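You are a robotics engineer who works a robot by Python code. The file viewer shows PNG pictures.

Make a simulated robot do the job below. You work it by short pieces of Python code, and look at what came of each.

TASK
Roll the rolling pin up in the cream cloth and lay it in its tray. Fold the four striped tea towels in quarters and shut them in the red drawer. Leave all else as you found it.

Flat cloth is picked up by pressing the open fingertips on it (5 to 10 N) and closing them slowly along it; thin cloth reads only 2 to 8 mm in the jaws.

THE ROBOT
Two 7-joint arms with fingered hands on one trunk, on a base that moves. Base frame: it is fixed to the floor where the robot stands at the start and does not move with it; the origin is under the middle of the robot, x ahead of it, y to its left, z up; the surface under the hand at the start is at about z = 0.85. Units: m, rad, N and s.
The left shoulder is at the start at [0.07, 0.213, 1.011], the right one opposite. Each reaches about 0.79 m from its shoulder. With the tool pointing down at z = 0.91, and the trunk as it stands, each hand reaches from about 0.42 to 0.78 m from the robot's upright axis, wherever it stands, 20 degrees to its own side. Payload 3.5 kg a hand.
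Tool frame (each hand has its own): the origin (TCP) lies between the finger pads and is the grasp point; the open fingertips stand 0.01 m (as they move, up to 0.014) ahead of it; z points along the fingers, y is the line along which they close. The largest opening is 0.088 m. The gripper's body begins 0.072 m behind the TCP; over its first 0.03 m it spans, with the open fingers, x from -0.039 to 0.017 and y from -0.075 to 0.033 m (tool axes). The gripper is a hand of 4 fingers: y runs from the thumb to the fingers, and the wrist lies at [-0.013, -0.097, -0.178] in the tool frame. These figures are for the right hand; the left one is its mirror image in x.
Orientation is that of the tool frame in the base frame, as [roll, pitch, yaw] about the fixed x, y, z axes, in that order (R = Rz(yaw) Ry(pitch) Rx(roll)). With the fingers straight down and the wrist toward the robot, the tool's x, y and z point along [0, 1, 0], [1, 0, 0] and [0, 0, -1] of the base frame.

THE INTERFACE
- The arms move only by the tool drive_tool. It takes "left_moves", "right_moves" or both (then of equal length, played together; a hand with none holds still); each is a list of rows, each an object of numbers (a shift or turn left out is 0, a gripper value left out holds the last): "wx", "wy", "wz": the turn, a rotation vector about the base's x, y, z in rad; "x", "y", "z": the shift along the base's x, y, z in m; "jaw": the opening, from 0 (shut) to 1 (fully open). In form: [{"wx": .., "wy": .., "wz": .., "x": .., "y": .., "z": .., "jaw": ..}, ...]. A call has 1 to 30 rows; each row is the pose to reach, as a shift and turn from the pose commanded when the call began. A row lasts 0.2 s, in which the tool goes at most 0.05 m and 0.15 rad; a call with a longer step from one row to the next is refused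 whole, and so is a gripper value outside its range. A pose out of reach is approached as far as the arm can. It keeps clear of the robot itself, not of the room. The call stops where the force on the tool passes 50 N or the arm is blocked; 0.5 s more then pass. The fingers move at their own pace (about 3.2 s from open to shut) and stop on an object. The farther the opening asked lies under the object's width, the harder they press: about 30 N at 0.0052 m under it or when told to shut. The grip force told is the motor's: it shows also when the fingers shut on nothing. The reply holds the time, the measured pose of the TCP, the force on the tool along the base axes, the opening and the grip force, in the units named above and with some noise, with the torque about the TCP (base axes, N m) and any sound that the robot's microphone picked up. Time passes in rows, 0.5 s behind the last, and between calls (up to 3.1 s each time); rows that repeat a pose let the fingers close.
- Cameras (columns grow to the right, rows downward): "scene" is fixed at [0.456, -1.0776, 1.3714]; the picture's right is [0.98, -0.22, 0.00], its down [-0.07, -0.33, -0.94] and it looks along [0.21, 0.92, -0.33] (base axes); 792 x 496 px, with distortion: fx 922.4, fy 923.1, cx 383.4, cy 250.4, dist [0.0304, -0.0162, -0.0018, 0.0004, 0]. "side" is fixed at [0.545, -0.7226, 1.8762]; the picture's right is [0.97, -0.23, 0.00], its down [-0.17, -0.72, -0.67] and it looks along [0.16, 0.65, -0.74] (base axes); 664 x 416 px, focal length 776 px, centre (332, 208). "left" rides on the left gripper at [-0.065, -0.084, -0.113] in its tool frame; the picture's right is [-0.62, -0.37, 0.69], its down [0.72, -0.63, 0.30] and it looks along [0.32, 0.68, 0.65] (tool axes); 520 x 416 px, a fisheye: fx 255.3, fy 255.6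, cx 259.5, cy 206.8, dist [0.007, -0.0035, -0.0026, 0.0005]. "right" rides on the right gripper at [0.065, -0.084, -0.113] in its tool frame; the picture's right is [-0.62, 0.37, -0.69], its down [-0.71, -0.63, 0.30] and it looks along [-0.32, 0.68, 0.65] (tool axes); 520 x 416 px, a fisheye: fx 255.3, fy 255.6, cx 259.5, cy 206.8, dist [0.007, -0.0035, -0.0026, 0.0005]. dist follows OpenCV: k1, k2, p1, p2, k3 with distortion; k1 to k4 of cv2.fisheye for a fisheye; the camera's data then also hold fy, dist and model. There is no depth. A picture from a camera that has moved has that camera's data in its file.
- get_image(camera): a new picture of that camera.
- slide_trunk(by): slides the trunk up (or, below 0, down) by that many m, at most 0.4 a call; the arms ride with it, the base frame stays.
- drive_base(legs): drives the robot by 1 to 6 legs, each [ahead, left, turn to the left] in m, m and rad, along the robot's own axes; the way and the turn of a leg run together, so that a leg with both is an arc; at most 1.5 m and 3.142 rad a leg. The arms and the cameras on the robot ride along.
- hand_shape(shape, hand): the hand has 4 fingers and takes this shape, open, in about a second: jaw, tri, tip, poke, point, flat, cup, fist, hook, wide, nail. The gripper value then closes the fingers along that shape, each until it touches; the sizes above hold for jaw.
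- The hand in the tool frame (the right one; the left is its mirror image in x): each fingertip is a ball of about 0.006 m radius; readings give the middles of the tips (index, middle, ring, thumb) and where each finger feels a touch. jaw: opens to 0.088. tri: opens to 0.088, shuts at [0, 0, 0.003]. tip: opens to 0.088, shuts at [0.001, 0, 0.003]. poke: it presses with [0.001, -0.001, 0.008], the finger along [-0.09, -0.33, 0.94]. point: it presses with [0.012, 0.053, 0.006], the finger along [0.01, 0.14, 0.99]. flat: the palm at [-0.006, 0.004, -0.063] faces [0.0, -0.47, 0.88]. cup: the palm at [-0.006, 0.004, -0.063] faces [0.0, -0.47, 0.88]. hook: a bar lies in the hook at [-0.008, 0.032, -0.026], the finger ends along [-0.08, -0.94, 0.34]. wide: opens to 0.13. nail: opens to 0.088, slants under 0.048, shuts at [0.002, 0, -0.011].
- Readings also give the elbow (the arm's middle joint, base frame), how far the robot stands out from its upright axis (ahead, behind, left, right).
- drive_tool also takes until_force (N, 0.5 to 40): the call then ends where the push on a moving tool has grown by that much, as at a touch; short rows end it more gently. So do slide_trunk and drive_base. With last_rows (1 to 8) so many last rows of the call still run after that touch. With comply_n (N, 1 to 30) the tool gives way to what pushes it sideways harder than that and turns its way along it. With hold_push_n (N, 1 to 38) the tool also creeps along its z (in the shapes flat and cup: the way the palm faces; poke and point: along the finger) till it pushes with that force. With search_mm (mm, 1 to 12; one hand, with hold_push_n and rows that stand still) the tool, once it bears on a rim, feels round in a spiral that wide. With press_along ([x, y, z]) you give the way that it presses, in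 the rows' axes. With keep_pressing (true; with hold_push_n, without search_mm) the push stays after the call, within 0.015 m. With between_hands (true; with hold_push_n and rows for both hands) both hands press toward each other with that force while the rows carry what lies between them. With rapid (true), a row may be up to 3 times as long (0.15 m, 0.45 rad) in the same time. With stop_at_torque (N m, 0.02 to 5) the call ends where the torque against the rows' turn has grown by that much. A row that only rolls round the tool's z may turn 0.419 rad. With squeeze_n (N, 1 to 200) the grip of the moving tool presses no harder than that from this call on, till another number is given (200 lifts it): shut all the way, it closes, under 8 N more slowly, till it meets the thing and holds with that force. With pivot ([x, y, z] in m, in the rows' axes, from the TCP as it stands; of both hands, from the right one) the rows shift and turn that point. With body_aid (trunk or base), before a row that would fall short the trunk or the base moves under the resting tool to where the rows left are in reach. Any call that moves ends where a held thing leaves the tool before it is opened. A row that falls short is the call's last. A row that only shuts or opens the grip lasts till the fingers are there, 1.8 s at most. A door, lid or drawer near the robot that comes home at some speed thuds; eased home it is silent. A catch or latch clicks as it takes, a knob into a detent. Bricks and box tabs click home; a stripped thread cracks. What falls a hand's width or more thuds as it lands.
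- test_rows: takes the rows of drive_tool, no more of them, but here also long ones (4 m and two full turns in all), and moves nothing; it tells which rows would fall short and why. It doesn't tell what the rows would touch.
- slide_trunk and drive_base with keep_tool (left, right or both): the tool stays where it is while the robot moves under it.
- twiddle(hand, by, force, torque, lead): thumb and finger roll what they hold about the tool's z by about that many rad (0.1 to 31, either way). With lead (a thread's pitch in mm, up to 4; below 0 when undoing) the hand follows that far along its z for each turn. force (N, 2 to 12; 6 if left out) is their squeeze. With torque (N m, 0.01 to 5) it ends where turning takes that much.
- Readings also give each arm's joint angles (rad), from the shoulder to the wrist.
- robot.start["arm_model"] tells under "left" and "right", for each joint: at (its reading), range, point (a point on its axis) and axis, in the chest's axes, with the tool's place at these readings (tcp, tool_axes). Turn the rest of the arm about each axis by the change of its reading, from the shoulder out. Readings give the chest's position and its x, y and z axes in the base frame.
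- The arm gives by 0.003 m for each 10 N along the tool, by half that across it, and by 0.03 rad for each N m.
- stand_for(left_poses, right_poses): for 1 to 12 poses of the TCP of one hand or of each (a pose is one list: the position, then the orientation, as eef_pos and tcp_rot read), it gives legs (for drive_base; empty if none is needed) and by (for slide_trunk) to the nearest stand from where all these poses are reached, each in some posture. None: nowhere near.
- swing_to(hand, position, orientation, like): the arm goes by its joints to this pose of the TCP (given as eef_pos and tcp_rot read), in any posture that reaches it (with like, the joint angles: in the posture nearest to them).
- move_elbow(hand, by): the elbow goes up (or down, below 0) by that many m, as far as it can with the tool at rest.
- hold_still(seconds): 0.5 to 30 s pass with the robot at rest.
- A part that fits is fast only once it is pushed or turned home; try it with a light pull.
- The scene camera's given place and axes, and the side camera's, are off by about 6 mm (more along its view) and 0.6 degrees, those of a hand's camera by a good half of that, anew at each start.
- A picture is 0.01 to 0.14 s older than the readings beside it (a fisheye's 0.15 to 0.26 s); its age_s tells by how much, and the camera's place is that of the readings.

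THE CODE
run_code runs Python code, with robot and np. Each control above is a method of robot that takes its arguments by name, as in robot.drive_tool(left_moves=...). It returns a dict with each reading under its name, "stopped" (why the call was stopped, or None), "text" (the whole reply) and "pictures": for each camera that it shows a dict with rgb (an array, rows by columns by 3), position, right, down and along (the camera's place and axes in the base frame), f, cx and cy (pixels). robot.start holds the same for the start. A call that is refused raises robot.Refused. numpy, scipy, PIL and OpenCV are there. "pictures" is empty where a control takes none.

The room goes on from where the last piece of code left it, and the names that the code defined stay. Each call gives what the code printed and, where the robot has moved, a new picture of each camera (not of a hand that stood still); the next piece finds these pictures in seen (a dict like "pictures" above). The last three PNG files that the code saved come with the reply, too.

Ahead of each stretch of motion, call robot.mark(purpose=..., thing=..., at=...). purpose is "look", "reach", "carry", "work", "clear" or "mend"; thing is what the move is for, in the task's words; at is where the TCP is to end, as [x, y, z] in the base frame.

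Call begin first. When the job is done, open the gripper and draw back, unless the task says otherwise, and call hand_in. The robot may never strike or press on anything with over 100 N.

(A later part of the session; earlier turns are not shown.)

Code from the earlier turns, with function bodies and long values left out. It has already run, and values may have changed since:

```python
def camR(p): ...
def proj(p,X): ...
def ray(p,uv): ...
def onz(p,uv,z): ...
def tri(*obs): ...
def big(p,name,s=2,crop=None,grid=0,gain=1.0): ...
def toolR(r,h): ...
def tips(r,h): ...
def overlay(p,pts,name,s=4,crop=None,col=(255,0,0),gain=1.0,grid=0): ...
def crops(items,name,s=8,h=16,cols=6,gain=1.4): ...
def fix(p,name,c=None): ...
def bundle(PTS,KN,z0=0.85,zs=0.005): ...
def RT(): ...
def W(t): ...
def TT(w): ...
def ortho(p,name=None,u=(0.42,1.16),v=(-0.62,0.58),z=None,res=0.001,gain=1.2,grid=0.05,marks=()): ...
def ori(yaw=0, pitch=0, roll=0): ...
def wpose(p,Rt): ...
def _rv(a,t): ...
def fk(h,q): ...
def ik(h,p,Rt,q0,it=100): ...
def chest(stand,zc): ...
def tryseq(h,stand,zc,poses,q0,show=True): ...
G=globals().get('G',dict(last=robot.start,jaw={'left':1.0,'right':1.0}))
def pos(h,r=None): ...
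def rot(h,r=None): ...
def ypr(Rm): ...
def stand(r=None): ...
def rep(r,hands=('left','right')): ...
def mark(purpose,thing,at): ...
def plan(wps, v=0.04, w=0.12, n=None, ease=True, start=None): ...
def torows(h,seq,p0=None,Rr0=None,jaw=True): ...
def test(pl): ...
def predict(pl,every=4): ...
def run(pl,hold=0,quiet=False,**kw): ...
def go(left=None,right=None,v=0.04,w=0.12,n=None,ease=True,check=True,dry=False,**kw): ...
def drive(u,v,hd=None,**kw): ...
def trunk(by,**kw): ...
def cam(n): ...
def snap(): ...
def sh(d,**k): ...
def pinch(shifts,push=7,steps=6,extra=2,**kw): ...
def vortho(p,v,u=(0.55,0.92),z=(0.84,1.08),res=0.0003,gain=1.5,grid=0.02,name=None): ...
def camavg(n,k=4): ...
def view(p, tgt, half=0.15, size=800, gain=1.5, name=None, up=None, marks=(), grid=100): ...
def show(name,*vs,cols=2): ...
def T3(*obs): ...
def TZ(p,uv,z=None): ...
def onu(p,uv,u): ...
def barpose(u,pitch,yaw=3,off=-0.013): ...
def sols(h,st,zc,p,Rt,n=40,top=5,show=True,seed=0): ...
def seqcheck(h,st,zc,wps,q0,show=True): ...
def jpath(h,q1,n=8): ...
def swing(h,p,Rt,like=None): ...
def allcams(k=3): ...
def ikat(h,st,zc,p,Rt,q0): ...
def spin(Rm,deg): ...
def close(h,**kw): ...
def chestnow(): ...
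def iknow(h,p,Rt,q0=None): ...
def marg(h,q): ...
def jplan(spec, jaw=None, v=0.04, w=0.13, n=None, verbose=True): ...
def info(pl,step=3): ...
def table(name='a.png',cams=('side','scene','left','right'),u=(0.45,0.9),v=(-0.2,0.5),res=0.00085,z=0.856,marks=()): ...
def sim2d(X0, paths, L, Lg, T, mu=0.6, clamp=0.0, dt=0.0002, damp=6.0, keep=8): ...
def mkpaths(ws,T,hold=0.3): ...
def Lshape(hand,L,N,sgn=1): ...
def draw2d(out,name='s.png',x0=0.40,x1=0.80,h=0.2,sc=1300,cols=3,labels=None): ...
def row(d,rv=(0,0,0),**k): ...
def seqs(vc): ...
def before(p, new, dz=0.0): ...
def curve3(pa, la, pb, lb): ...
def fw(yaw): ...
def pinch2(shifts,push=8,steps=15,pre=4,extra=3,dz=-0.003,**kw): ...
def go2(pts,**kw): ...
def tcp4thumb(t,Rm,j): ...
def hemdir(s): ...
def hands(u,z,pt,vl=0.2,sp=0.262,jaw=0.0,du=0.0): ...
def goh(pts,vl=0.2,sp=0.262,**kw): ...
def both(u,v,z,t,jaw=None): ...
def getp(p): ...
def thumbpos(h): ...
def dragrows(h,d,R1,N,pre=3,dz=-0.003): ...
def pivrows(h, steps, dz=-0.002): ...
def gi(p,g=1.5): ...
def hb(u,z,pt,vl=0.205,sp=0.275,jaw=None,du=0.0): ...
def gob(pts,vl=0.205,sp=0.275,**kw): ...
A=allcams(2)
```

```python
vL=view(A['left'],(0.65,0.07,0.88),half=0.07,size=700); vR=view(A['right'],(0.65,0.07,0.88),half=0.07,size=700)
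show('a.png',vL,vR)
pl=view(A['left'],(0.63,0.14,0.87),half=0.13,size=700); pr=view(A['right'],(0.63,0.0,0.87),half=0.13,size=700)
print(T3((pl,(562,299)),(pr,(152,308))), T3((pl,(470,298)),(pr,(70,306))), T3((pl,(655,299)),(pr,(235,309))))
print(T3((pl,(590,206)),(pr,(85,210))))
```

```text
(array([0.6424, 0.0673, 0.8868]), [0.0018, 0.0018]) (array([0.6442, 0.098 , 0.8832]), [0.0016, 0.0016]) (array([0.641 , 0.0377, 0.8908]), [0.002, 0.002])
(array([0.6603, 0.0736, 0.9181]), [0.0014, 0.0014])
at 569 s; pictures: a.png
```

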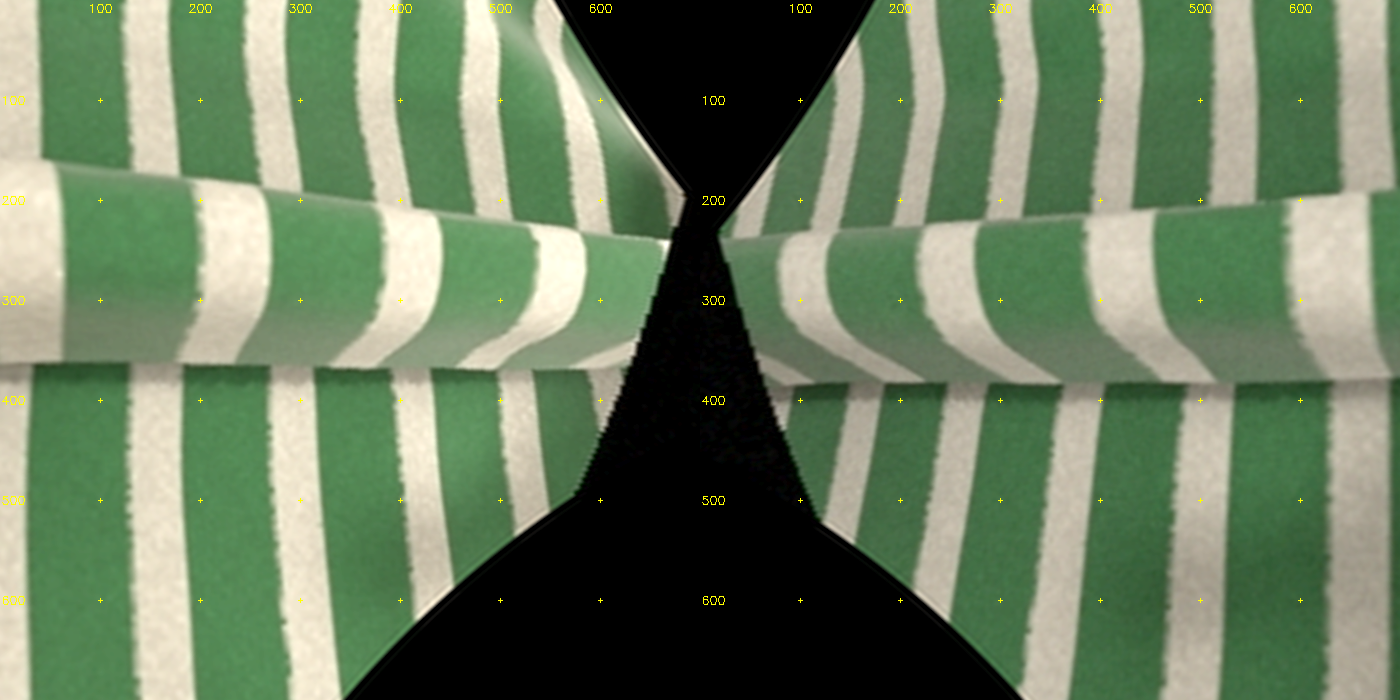

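```python
mark('work','green striped tea towel',(0.621,0.21,0.868))
r=gob([(0.63,0.886,-13,0.002),(0.615,0.875,-9,0.001),(0.620,0.8665,0,0.001)],vl=0.21,sp=0.277,v=0.009,w=0.07)
A=allcams(2)
show('b.png',view(A['left'],(0.61,0.17,0.86),half=0.09,size=700),view(A['right'],(0.61,-0.03,0.86),half=0.09,size=700),view(A['scene'],(0.64,-0.07,0.87),half=0.12,size=700),view(A['side'],(0.66,0.08,0.88),half=0.18,size=700))
```

```text
t=571.3 stopped: None | stand [ 0.032 -0.119  7.876] zc 1.153
   * left joints allow a turn about the tool's z of : [1.222, -1.396]
   * right joints allow a turn about the tool's z of : [0.698, -2.094]
   left [0.6206 0.2098 0.8703] ypr [-0.3  0.1 -0.4] w 0.0 g 29.7 F [-0.9 -0.7  3.6] elb [0.29 0.28 1.22] q [ 1.93  0.59  0.69  1.44  0.44  0.06 -0.8 ]
   right [ 0.6175 -0.0665  0.8657] ypr [-0.  0.  0.] w 0.0017 g 30.0 F [-0.6  1.4  1.2] elb [ 0.41 -0.25  1.23] q [ 1.92 -0.04  0.8   1.43  0.87  0.2   0.07]
at 571 s; pictures: scene, right, left, side, b.png
```

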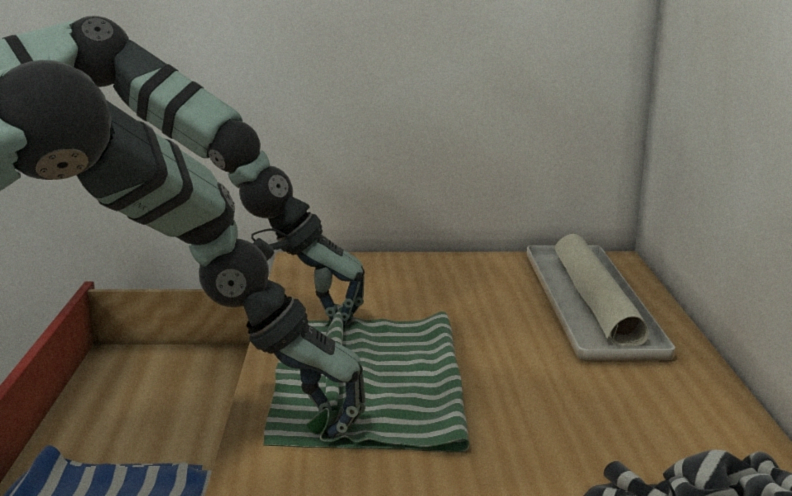

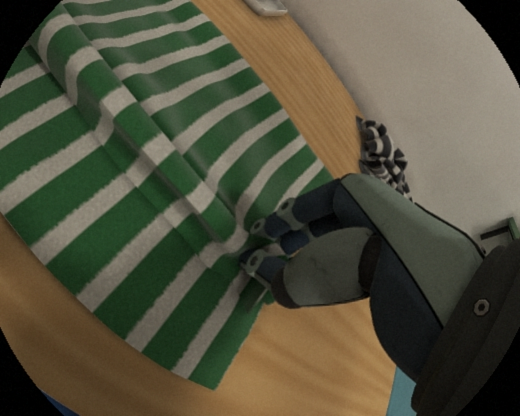

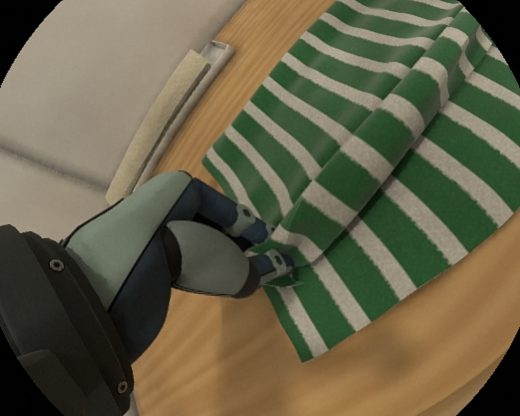

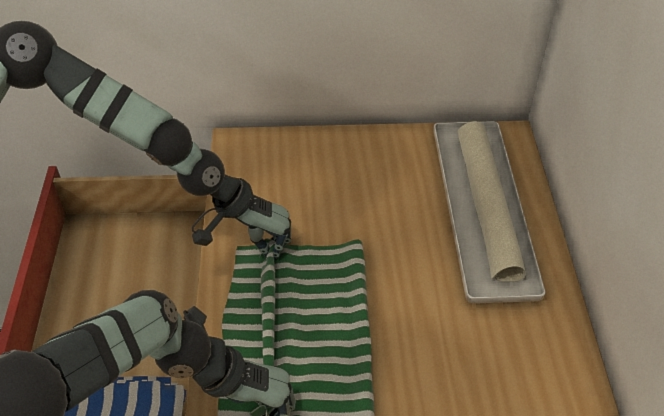

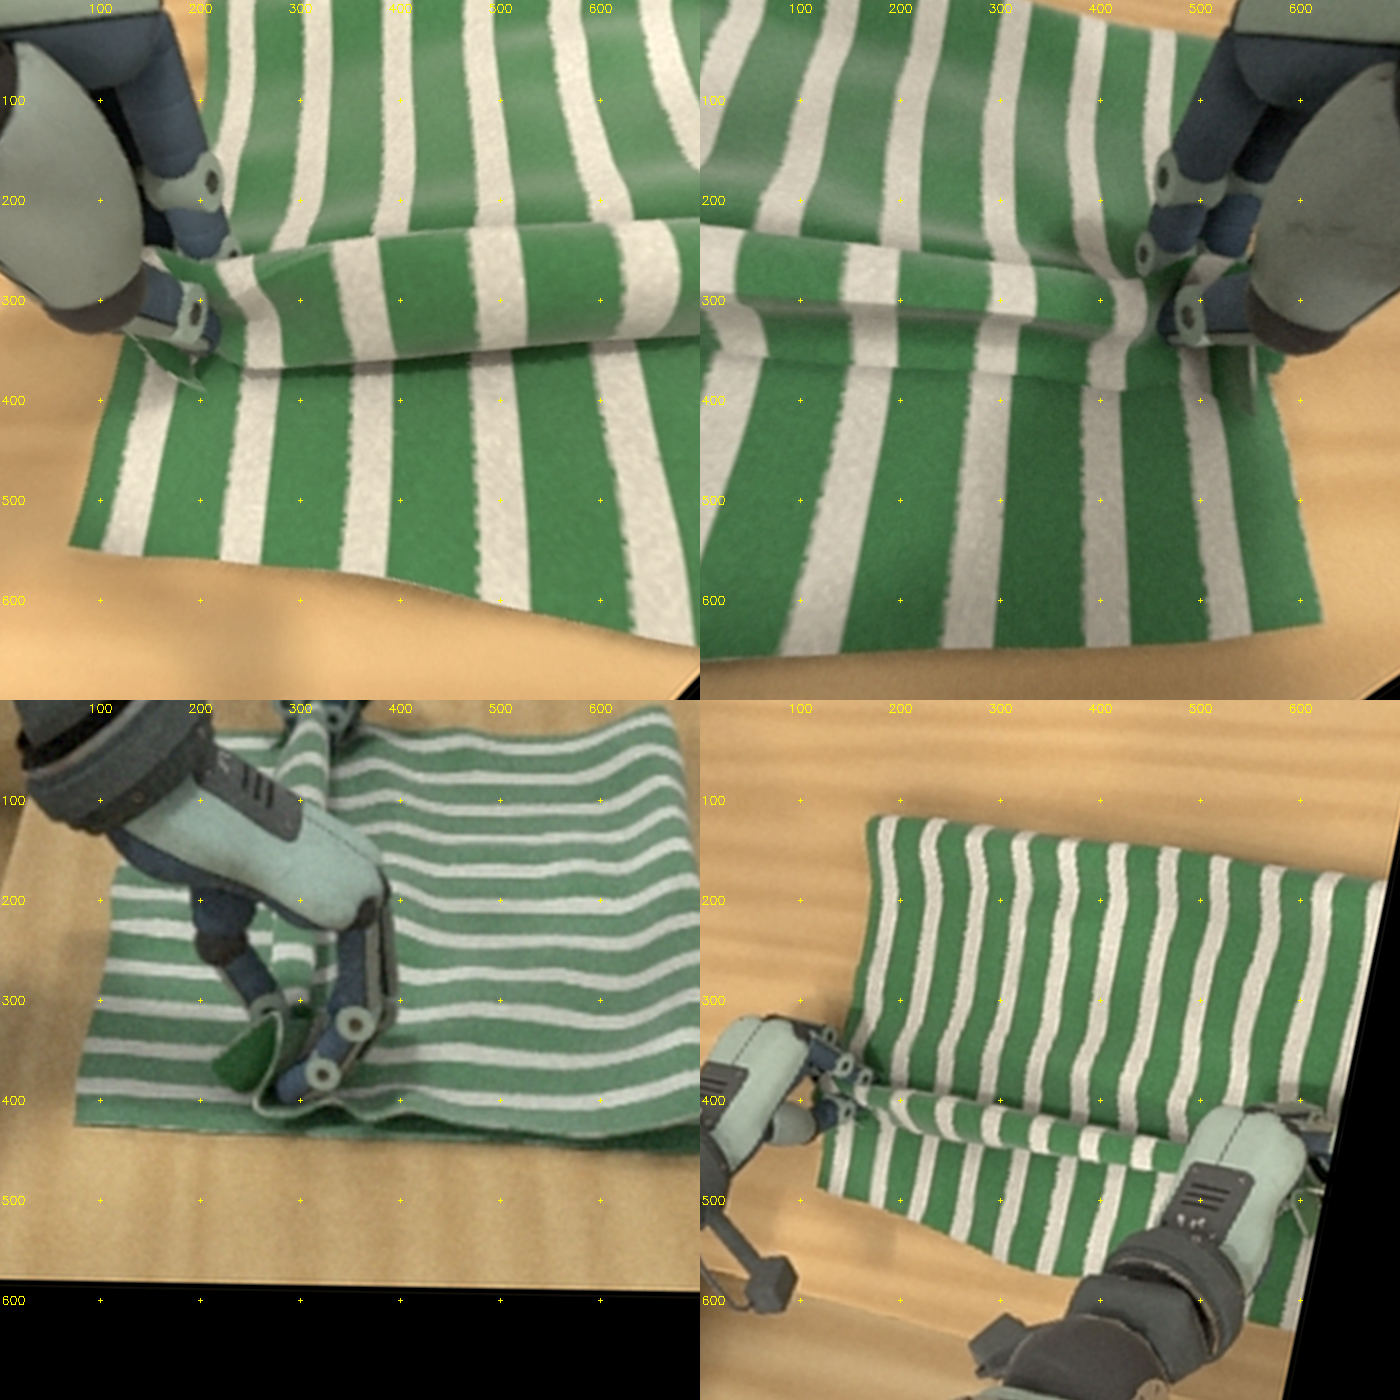

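```python
mark('work','green striped tea towel',(0.595,0.21,0.868))
N=11
def stroke(jend,shift,pt=2.0,dv=0.0):
    return [row((-shift*(i+1)/N,dv*(i+1)/N,-0.001),rv=(0,-pt*min(1,(i+1)/3),0),jaw=float(jend*(i+1)/N)) for i in range(N)]
r=robot.drive_tool(left_moves=stroke(0.58,0.025),right_moves=stroke(0.62,0.027),hold_push_n=3); rep(r)
G['jaw']={'left':0.58,'right':0.62}
A=allcams(2)
show('b.png',view(A['left'],(0.59,0.17,0.86),half=0.09,size=700),view(A['right'],(0.59,-0.03,0.86),half=0.09,size=700),view(A['scene'],(0.64,-0.07,0.87),half=0.12,size=700),view(A['side'],(0.66,0.08,0.88),half=0.18,size=700))
```

```text
t=574.0 stopped: None | stand [ 0.032 -0.119  7.876] zc 1.153
   * left joints allow a turn about the tool's z of : [1.745, -1.571]
   * right joints allow a turn about the tool's z of : [0.873, -2.443]
   left [0.5962 0.2108 0.8678] ypr [-0.3  2.1 -0.2] w 0.0505 g 0.0 F [-0.1 -0.9  1. ] elb [0.28 0.3  1.23] q [ 1.97  0.67  0.66  1.59  0.42  0.18 -0.81]
   right [ 0.5917 -0.0671  0.8634] ypr [ 0.1  2.  -0.1] w 0.0581 g 4.4 F [-0.1  0.7  2. ] elb [ 0.41 -0.25  1.24] q [ 1.94 -0.04  0.81  1.57  0.92  0.3   0.18]
at 574 s; pictures: scene, right, left, side, b.png
```

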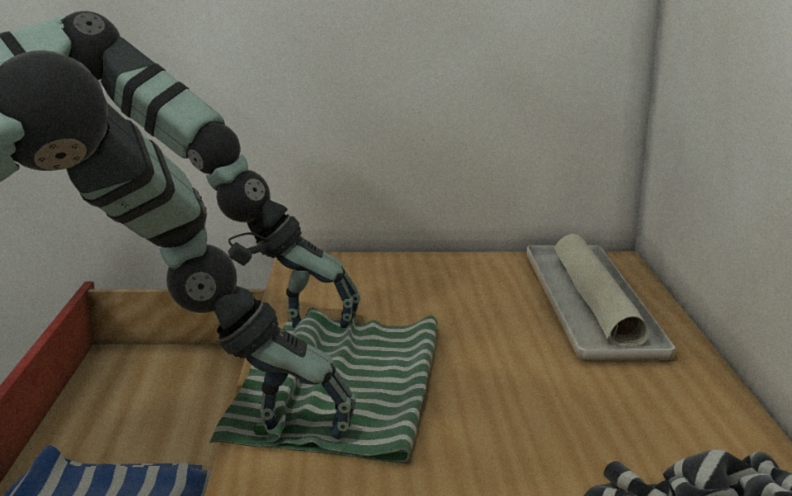

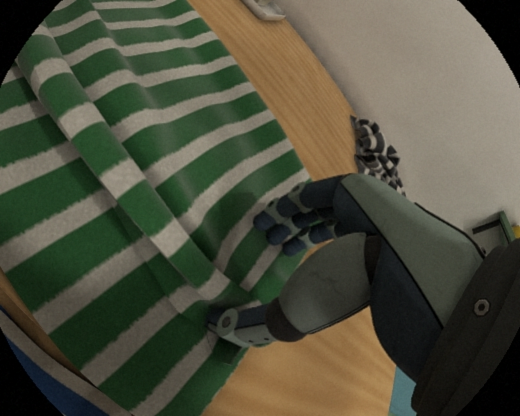

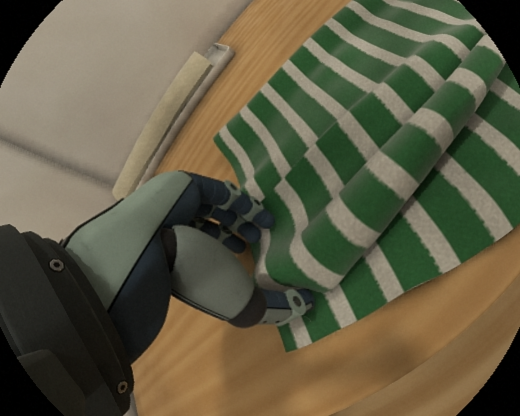

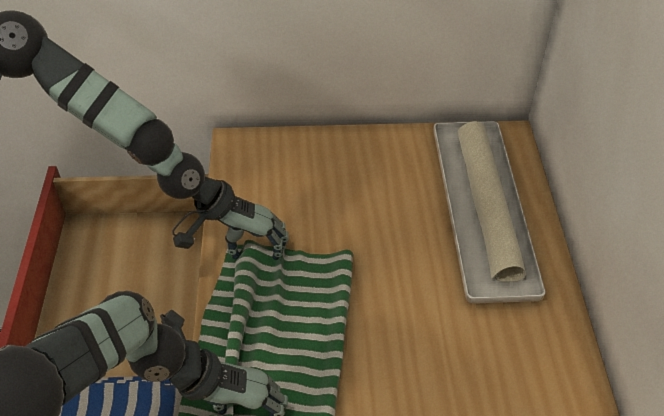

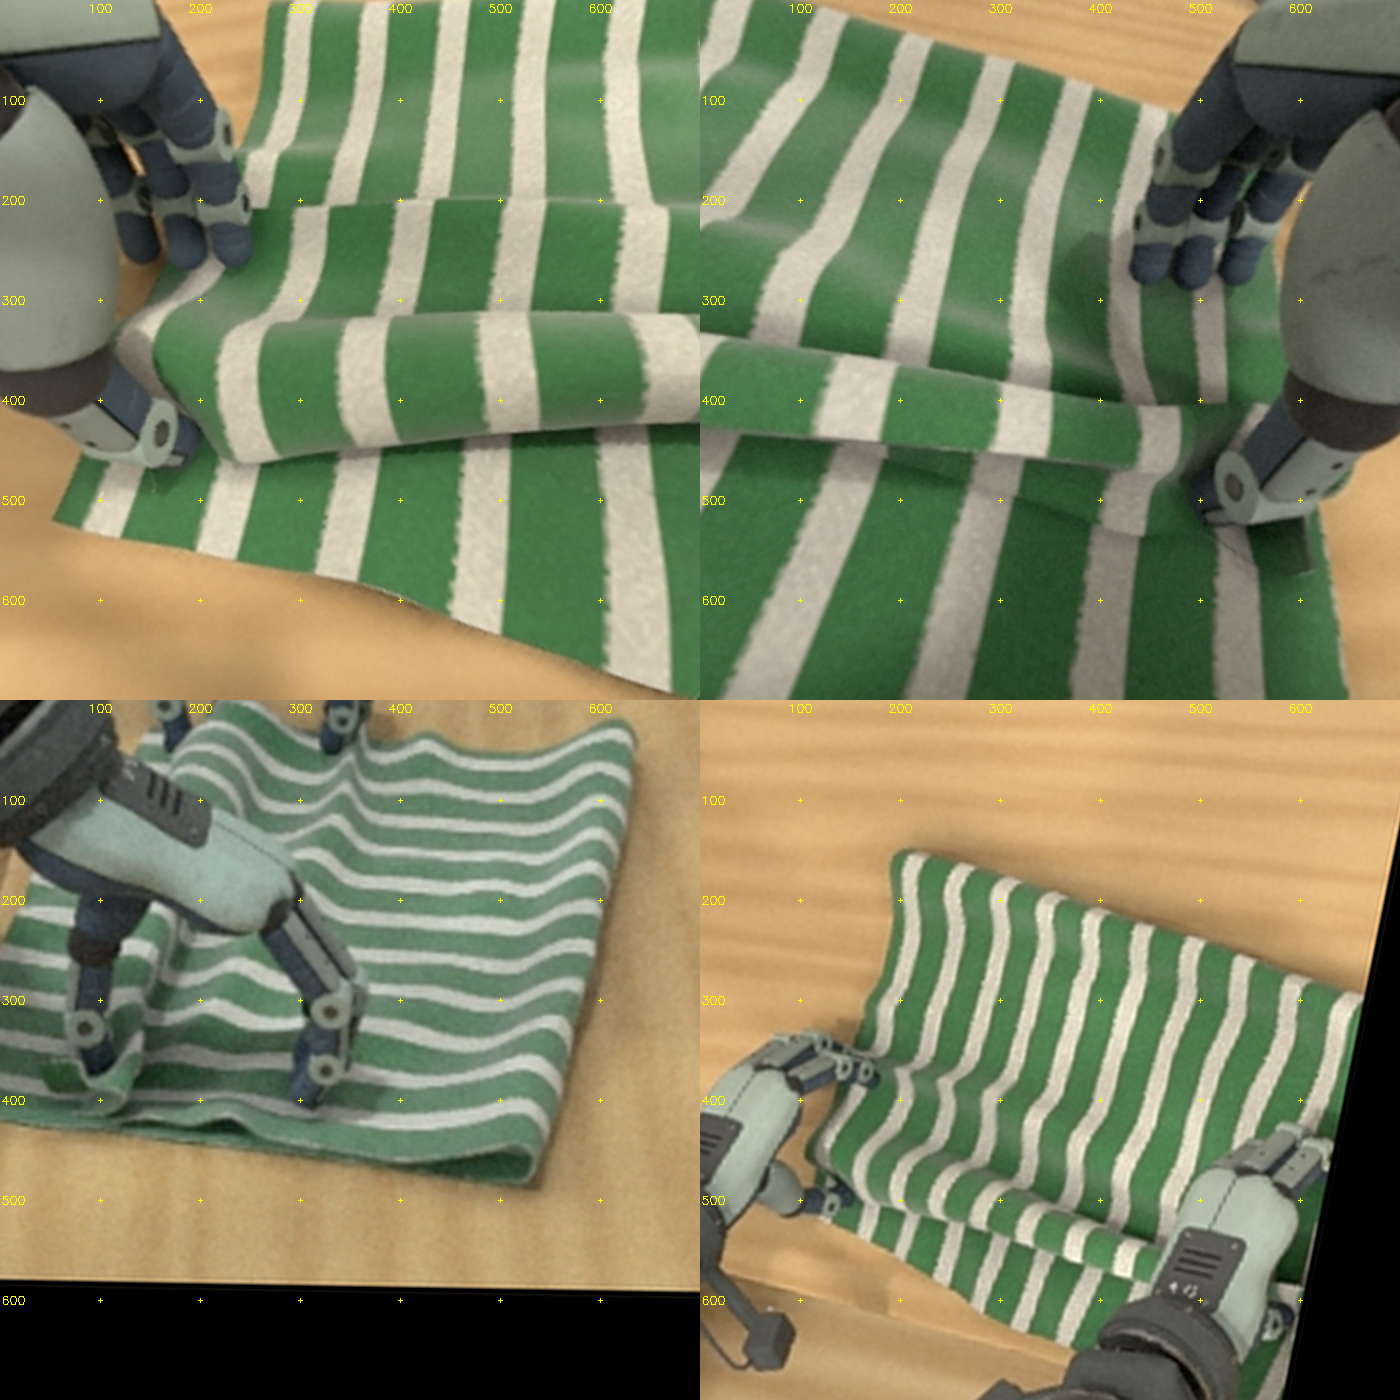

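```python
print(r['text'][:1500])
A=allcams(6)
show('a.png',view(A['left'],(0.57,0.21,0.865),half=0.045,size=700,gain=1.8),view(A['right'],(0.56,-0.07,0.865),half=0.045,size=700,gain=2.0),view(A['scene'],(0.58,-0.08,0.865),half=0.06,size=700,gain=2.2),view(A['side'],(0.58,0.2,0.865),half=0.06,size=700,gain=1.8))
table('b.png',u=(0.44,0.82),v=(-0.16,0.30),res=0.00066)
```

```text
clock: 574.0
left_eef_pos: [0.6264, 0.0866, 0.8678]
left_tcp_rot: [3.105, 0.003, 1.363]
left_contact_force: [-0.3, -0.9, 1.0]
left_ft_torque: [0.11, -0.02, 0.06]
left_width: 0.0505
left_grip_force: 0.0
left_shape: jaw
left_fingertips: [[-0.0053, 0.0303, 0.0025], [0.009, 0.0305, 0.0033], [0.0229, 0.0304, 0.0005], [0.0, -0.0352, 0.0018]]
left_joint angles: [1.97, 0.668, 0.663, 1.593, 0.415, 0.18, -0.806]
left_elbow: [0.3311, 0.2392, 1.226]
right_eef_pos: [0.5661, -0.1847, 0.8634]
right_tcp_rot: [3.107, 0.002, 1.37]
right_contact_force: [0.0, 0.7, 2.0]
right_ft_torque: [-0.05, -0.04, -0.06]
right_width: 0.0581
right_grip_force: 4.4
right_shape: jaw
right_fingertips: [[0.0049, 0.0329, 0.0035], [-0.0078, 0.0313, 0.0033], [-0.0227, 0.033, -0.0004], [-0.0003, -0.0402, 0.0015]]
right_joint angles: [1.941, -0.042, 0.81, 1.567, 0.916, 0.302, 0.18]
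right_elbow: [0.3471, -0.324, 1.2411]
left joints allow a turn about the tool's z of: [1.745, -1.571]
right joints allow a turn about the tool's z of: [0.873, -2.443]
trunk travel left (down, up): [-0.716, 0.124]
robot x, y, heading: [0.0071, -0.1226, -0.065]
stands out: [0.66, 0.26, 0.46, 0.28]
chest position: [0.0111, -0.1232, 1.1525]
chest axes: [[0.9983, -0.0589, -0.0037], [0.0589, 0.9983, -0.0011], [0.0037, 0.0009, 1.0]]
at 574 s; pictures: a.png, b.png
```

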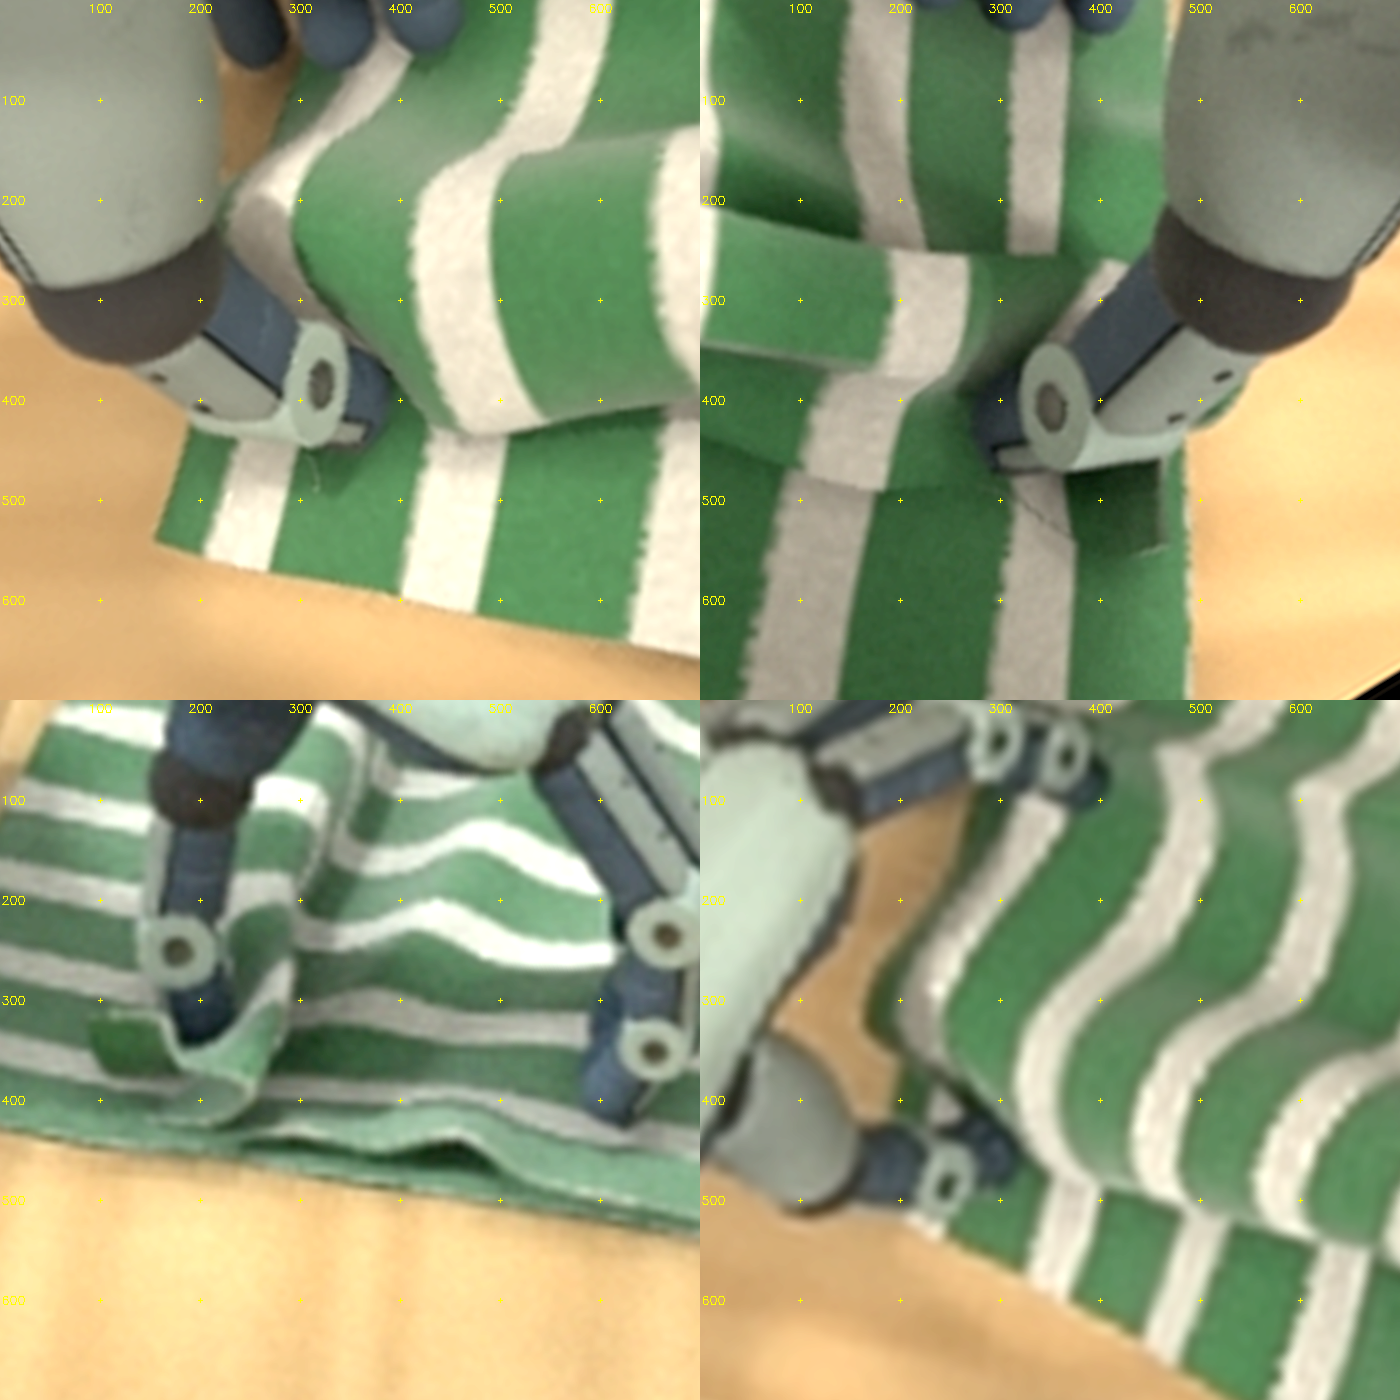

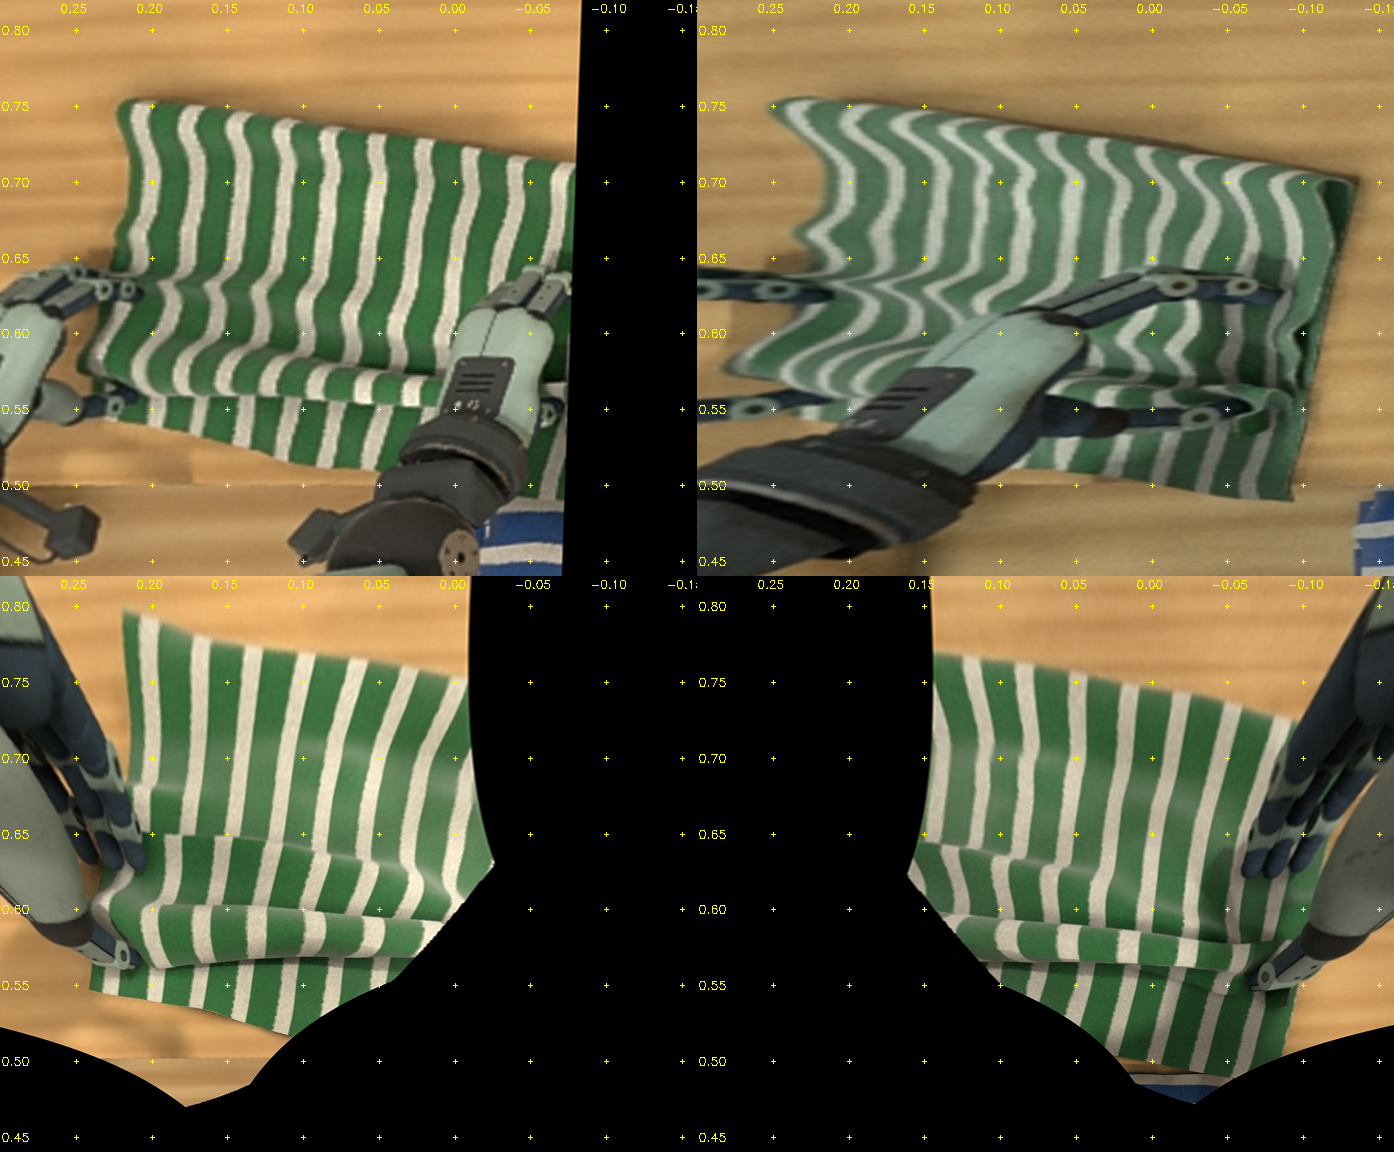

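```python
qL=G['last']['left_joint angles']; qR=G['last']['right_joint angles']
for p in (40,50,60):
  pts=[(0.53,0.868,0),(0.50,0.90,20),(0.455,0.885,p),(0.482,0.855,p),(0.52,0.95,p-8),(0.58,1.15,35),(0.58,1.36,30)]
  for st,zc in [((0.032,-0.119,7.9),1.153),((0.032,-0.119,7.9),1.25),((-0.05,-0.119,7.9),1.153)]:
    print('pitch',p)
    for i,h in enumerate(('left','right')):
        seqcheck(h,st,zc,[hands(*q,vl=0.205,sp=0.28)[i][:2] for q in pts],qL if i==0 else qR)
```

```text
pitch 40
   left (0.032, -0.119, 7.9) 1.153 err 0.0002 margin 0.18 (j1) elbow max v 0.39 end q [ 2.79  0.64  0.9   1.39  0.85 -0.24 -0.82] [0.15 0.27 1.38]
   right (0.032, -0.119, 7.9) 1.153 err 0.0929 margin 0.04 (j2) elbow max v -0.16 end q [ 2.79 -0.01  1.06  1.25  1.22 -0.17 -0.25] [ 0.24 -0.28  1.43]
pitch 40
   left (0.032, -0.119, 7.9) 1.25 err 0.0001 margin 0.08 (j5) elbow max v 0.37 end q [ 2.76  0.8   0.82  1.73  0.74  0.01 -0.74] [0.14 0.31 1.45]
   right (0.032, -0.119, 7.9) 1.25 err 0.0893 margin 0.04 (j2) elbow max v -0.16 end q [2.7  0.07 1.09 1.62 1.22 0.06 0.03] [ 0.26 -0.3   1.51]
pitch 40
   left (-0.05, -0.119, 7.9) 1.153 err 0.0001 margin 0.42 (j1) elbow max v 0.36 end q [ 2.55  0.42  0.89  0.94  0.75 -0.36 -0.91] [0.14 0.22 1.37]
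   right (-0.05, -0.119, 7.9) 1.153 err 0.0423 margin 0.04 (j2) elbow max v -0.16 end q [ 2.61 -0.14  0.86  0.85  1.06 -0.28 -0.4 ] [ 0.2  -0.23  1.39]
pitch 50
   left (0.032, -0.119, 7.9) 1.153 err 0.0002 margin 0.04 (j5) elbow max v 0.39 end q [ 2.65  0.69  1.18  1.34  1.04 -0.14 -0.95] [0.17 0.29 1.36]
   right (0.032, -0.119, 7.9) 1.153 err 0.1245 margin 0.04 (j2) elbow max v -0.16 end q [ 2.81 -0.02  1.02  1.26  1.18 -0.2  -0.22] [ 0.23 -0.27  1.43]
pitch 50
   left (0.032, -0.119, 7.9) 1.25 err 0.0002 margin 0.04 (j5) elbow max v 0.39 end q [ 2.28  0.92  1.57  1.67  1.15  0.2  -0.95] [0.19 0.34 1.38]
   right (0.032, -0.119, 7.9) 1.25 err 0.1050 margin 0.04 (j2) elbow max v -0.16 end q [ 1.38 -0.02  2.53  1.73 -0.03  1.97 -2.51] [ 0.42 -0.26  1.22]
pitch 50
   left (-0.05, -0.119, 7.9) 1.153 err 0.0001 margin 0.18 (j5) elbow max v 0.36 end q [ 2.55  0.42  0.9   0.94  0.76 -0.36 -0.92] [0.14 0.22 1.37]
   right (-0.05, -0.119, 7.9) 1.153 err 0.0694 margin 0.04 (j2) elbow max v -0.16 end q [ 2.64 -0.15  0.79  0.88  1.01 -0.33 -0.35] [ 0.19 -0.23  1.4 ]
pitch 60
   left (0.032, -0.119, 7.9) 1.153 err 0.0002 margin 0.04 (j5) elbow max v 0.39 end q [ 2.34  0.7   1.78  1.23  1.35  0.15 -1.16] [0.21 0.29 1.33]
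   right (0.032, -0.119, 7.9) 1.153 err 0.1669 margin 0.04 (j2) elbow max v -0.16 end q [ 1.7  -0.09  2.53  1.4  -0.33  1.97 -2.82] [ 0.41 -0.24  1.22]
pitch 60
   left (0.032, -0.119, 7.9) 1.25 err 0.0001 margin 0.04 (j5) elbow max v 0.39 end q [ 2.06  0.9   1.92  1.63  1.3   0.31 -1.03] [0.22 0.34 1.35]
   right (0.032, -0.119, 7.9) 1.25 err 0.1053 margin 0.04 (j2) elbow max v -0.16 end q [ 1.38 -0.02  2.53  1.73 -0.03  1.97 -2.51] [ 0.42 -0.26  1.22]
pitch 60
   left (-0.05, -0.119, 7.9) 1.153 err 0.0001 margin 0.04 (j5) elbow max v 0.37 end q [ 2.42  0.45  1.26  0.83  0.99 -0.19 -1.17] [0.16 0.23 1.36]
   right (-0.05, -0.119, 7.9) 1.153 err 0.1083 margin 0.04 (j2) elbow max v -0.16 end q [ 1.72 -0.13  2.53  1.12 -0.47  1.74 -2.96] [ 0.32 -0.23  1.22]
at 574 s; pictures: none, as the robot has not moved
```

```python
for st,zc,yw in [((0.032,-0.119,7.9),1.153,25),((0.032,-0.119,7.9),1.153,35),((-0.08,-0.02,8),1.153,0),((-0.08,0.03,0),1.153,0),((-0.12,-0.02,8),1.153,0),((-0.08,-0.02,8),1.153,10)]:
    for p in (45,):
        pts=[(0.53,0.868,0),(0.50,0.90,20),(0.462,0.88,p),(0.482,0.855,p),(0.52,0.95,p-8),(0.58,1.15,35),(0.58,1.36,30)]
        print('yaw',yw,'pitch',p)
        seqcheck('left',st,zc,[((u,0.205,z),ori(0,pt,0)) for u,z,pt in pts],qL)
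        seqcheck('right',st,zc,[((u,-0.07,z),ori(yw,pt,0)) for u,z,pt in pts],qR)
```

```text
yaw 25 pitch 45
   left (0.032, -0.119, 7.9) 1.153 err 0.0002 margin 0.10 (j5) elbow max v 0.39 end q [ 2.79  0.64  0.9   1.38  0.86 -0.24 -0.83] [0.15 0.27 1.38]
   right (0.032, -0.119, 7.9) 1.153 err 0.0002 margin 0.04 (j5) elbow max v -0.26 end q [ 2.92  0.19  0.78  1.5   0.55 -0.3  -0.29] [ 0.21 -0.34  1.44]
yaw 35 pitch 45
   left (0.032, -0.119, 7.9) 1.153 err 0.0002 margin 0.10 (j5) elbow max v 0.39 end q [ 2.79  0.64  0.9   1.38  0.86 -0.24 -0.83] [0.15 0.27 1.38]
   right (0.032, -0.119, 7.9) 1.153 err 0.0484 margin 0.04 (j2) elbow max v -0.18 end q [ 2.93  0.24  0.68  1.51  0.3  -0.37 -0.34] [ 0.22 -0.36  1.43]
yaw 0 pitch 45
   left (-0.08, -0.02, 8) 1.153 err 0.0002 margin 0.20 (j5) elbow max v 0.38 end q [ 2.46  0.17  0.98  0.78  0.83 -0.32 -0.84] [0.15 0.25 1.37]
   right (-0.08, -0.02, 8) 1.153 err 0.0296 margin 0.04 (j2) elbow max v -0.07 end q [ 2.8  -0.09  0.26  1.17  0.42 -0.45 -0.03] [ 0.13 -0.17  1.42]
yaw 0 pitch 45
   left (-0.08, 0.03, 0) 1.153 err 0.0002 margin 0.39 (j2) elbow max v 0.40 end q [ 2.54  0.29  1.02  0.98  0.96 -0.16 -0.78] [0.16 0.3  1.38]
   right (-0.08, 0.03, 0) 1.153 err 0.0002 margin 0.25 (j1) elbow max v -0.15 end q [ 2.7  -0.03  0.46  1.04  0.51 -0.43 -0.21] [ 0.13 -0.16  1.41]
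yaw 0 pitch 45
   left (-0.12, -0.02, 8) 1.153 err 0.0002 margin 0.22 (j4) elbow max v 0.38 end q [ 2.28 -0.08  0.58  0.25  0.58 -0.72 -0.66] [0.16 0.19 1.33]
   right (-0.12, -0.02, 8) 1.153 err 0.0002 margin 0.04 (j5) elbow max v -0.17 end q [ 2.57 -0.04  0.49  0.82  0.7  -0.45 -0.35] [ 0.15 -0.17  1.39]
yaw 10 pitch 45
   left (-0.08, -0.02, 8) 1.153 err 0.0002 margin 0.20 (j5) elbow max v 0.38 end q [ 2.46  0.17  0.98  0.78  0.83 -0.32 -0.84] [0.15 0.25 1.37]
   right (-0.08, -0.02, 8) 1.153 err 0.0002 margin 0.19 (j1) elbow max v -0.18 end q [ 2.77  0.11  0.48  1.18  0.49 -0.38 -0.3 ] [ 0.15 -0.22  1.42]
at 574 s; pictures: none, as the robot has not moved
```

```python
mark('mend','green striped tea towel',(0.52,0.198,0.87))
r=go(left=[((0.597,0.207,0.876),ori(0,-2,0),0.62),((0.598,0.197,0.872),ori(0,-6,0),0.62)],v=0.01,w=0.07)
N=10
def ss(s): return 0.5*s+0.5*s*s*(3-2*s)
L=[sh((0,0,-0.002)),sh((0,0,-0.003)),sh((0,0,-0.003))]+[row((-0.075*ss((i+1)/N),-0.003*(i+1)/N,-0.003),rv=(0,0,8*ss((i+1)/N))) for i in range(N)]
R=[sh((0,0,-0.0005))]*3+[row((-0.02*ss((i+1)/N),0,-0.0005),rv=(0,0,6*ss((i+1)/N))) for i in range(N)]
r=robot.drive_tool(left_moves=L,right_moves=R,hold_push_n=4); rep(r)
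A=allcams(2)
table('b.png',u=(0.42,0.80),v=(-0.16,0.30),res=0.00066)
```

```text
t=575.2 stopped: None | stand [ 0.032 -0.119  7.876] zc 1.153
   * left joints allow a turn about the tool's z of : [1.396, -1.396]
   left [0.5974 0.1968 0.8713] ypr [ 0.2 -6.   0.1] w 0.0538 g 0.0 F [ 0.1 -0.6  0.8] elb [0.3  0.27 1.23] q [ 1.97  0.56  0.69  1.48  0.55  0.01 -0.73]
t=578.4 stopped: None | stand [ 0.032 -0.119  7.876] zc 1.153
   * left joints allow a turn about the tool's z of : [4.189, -1.92]
   * right joints allow a turn about the tool's z of : [1.047, -2.793]
   left [0.5229 0.1936 0.8693] ypr [ 7.9 -5.7  0.1] w 0.0538 g 0.1 F [0.2 0.2 3.6] elb [0.26 0.3  1.25] q [ 2.09  0.69  0.65  1.86  0.65  0.26 -0.52]
   right [ 0.5722 -0.067   0.8628] ypr [5.9 2.3 0. ] w 0.0116 g 0.6 F [0.2 0.7 3.2] elb [ 0.41 -0.26  1.25] q [ 1.97 -0.01  0.8   1.69  0.86  0.36  0.14]
at 579 s; pictures: scene, right, left, side, b.png
```

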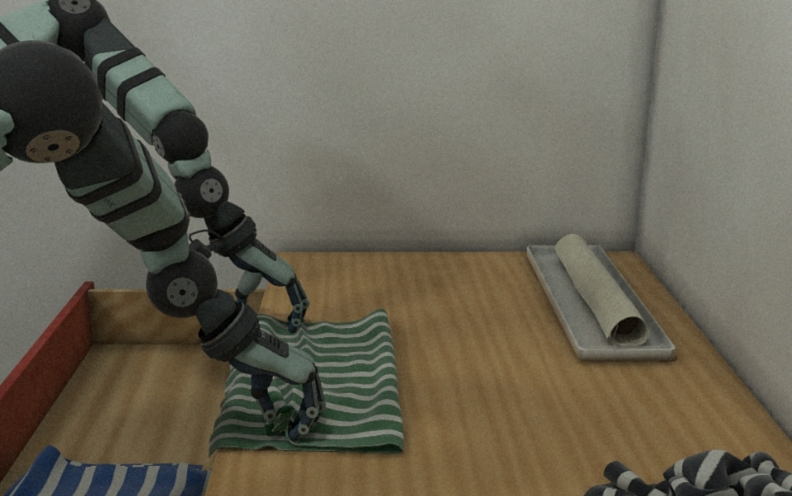

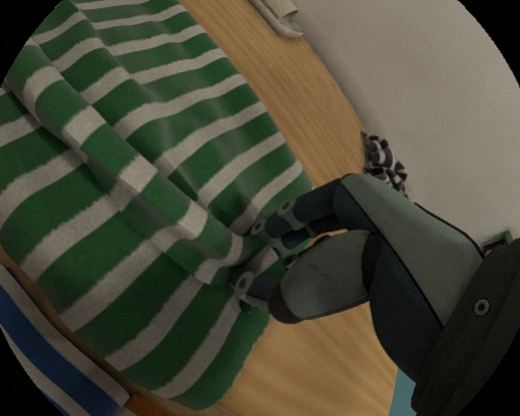

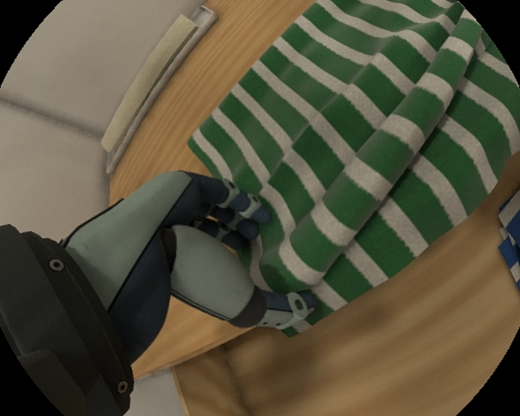

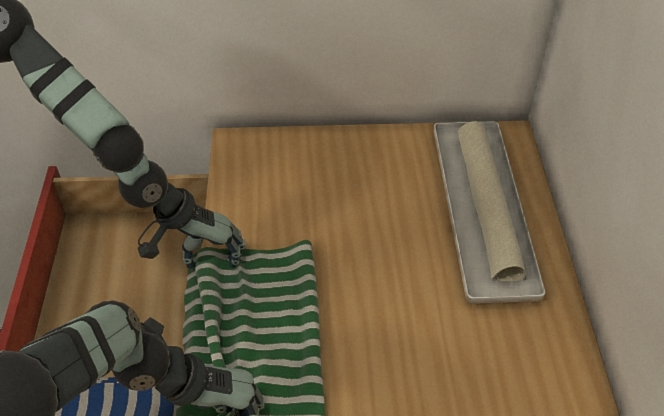

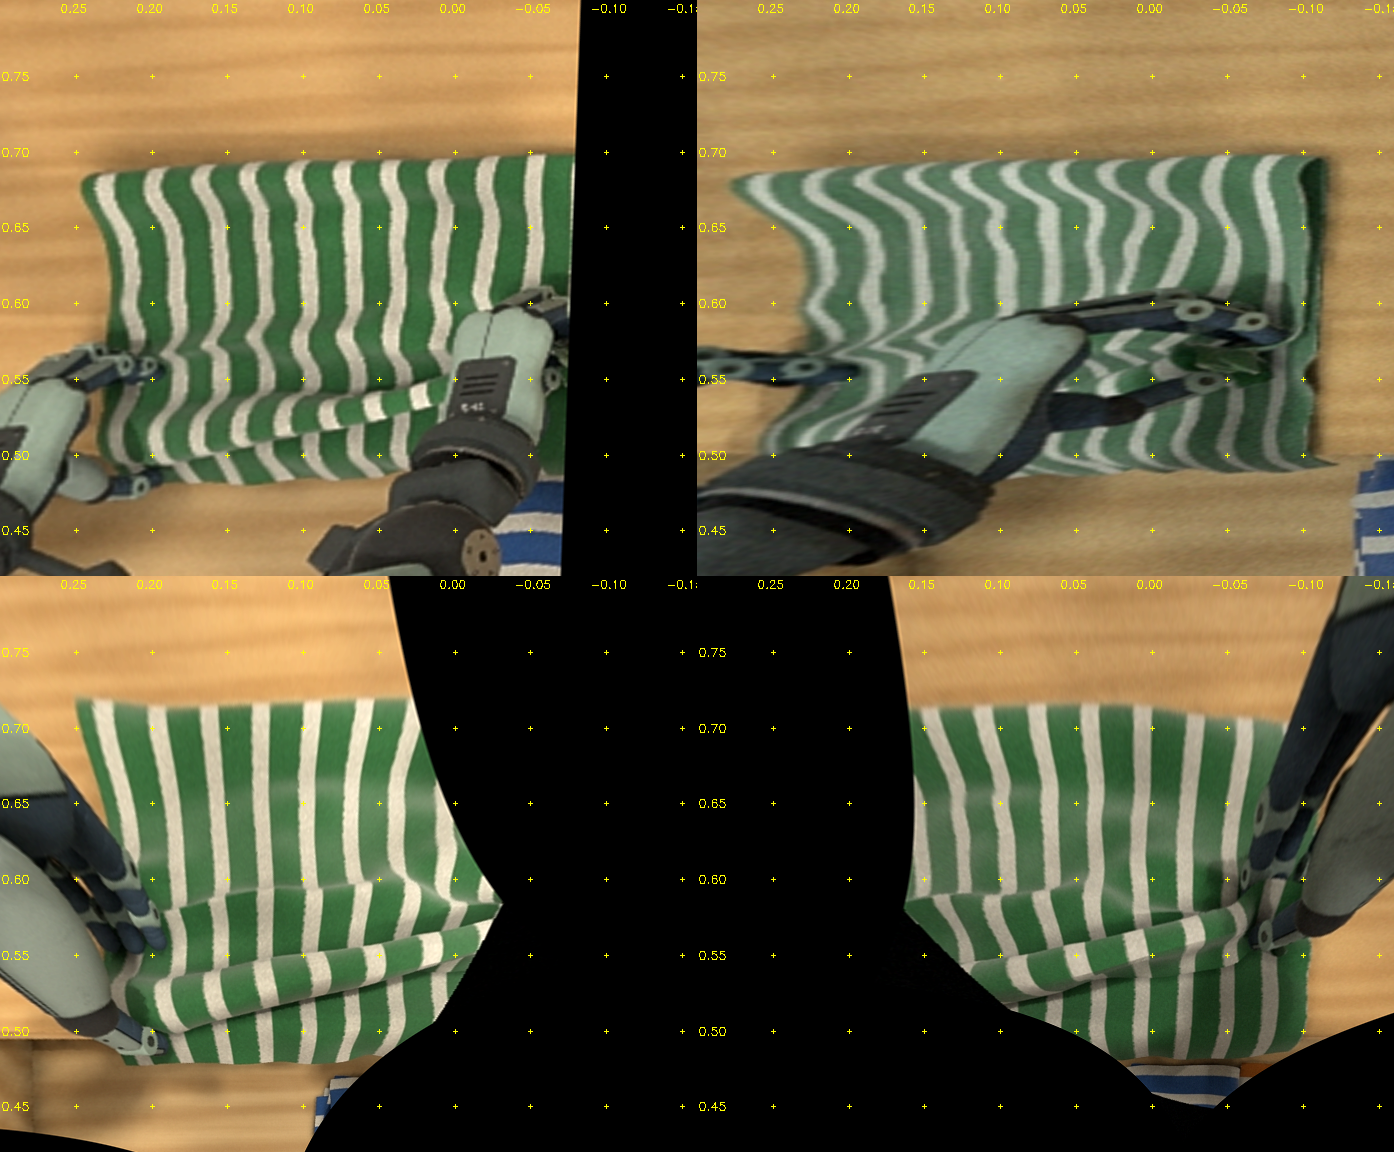

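```python
G['jaw']={'left':0.62,'right':0.13}
A=allcams(5)
V=[view(A['scene'],(0.5,-0.08,0.85),half=0.06,size=700,gain=2.2),view(A['right'],(0.5,-0.07,0.85),half=0.06,size=700,gain=2.0),view(A['left'],(0.49,0.19,0.85),half=0.06,size=700,gain=1.8),view(A['side'],(0.49,0.19,0.85),half=0.06,size=700,gain=1.8)]
show('a.png',*V)
```

```text
at 579 s; pictures: a.png
```

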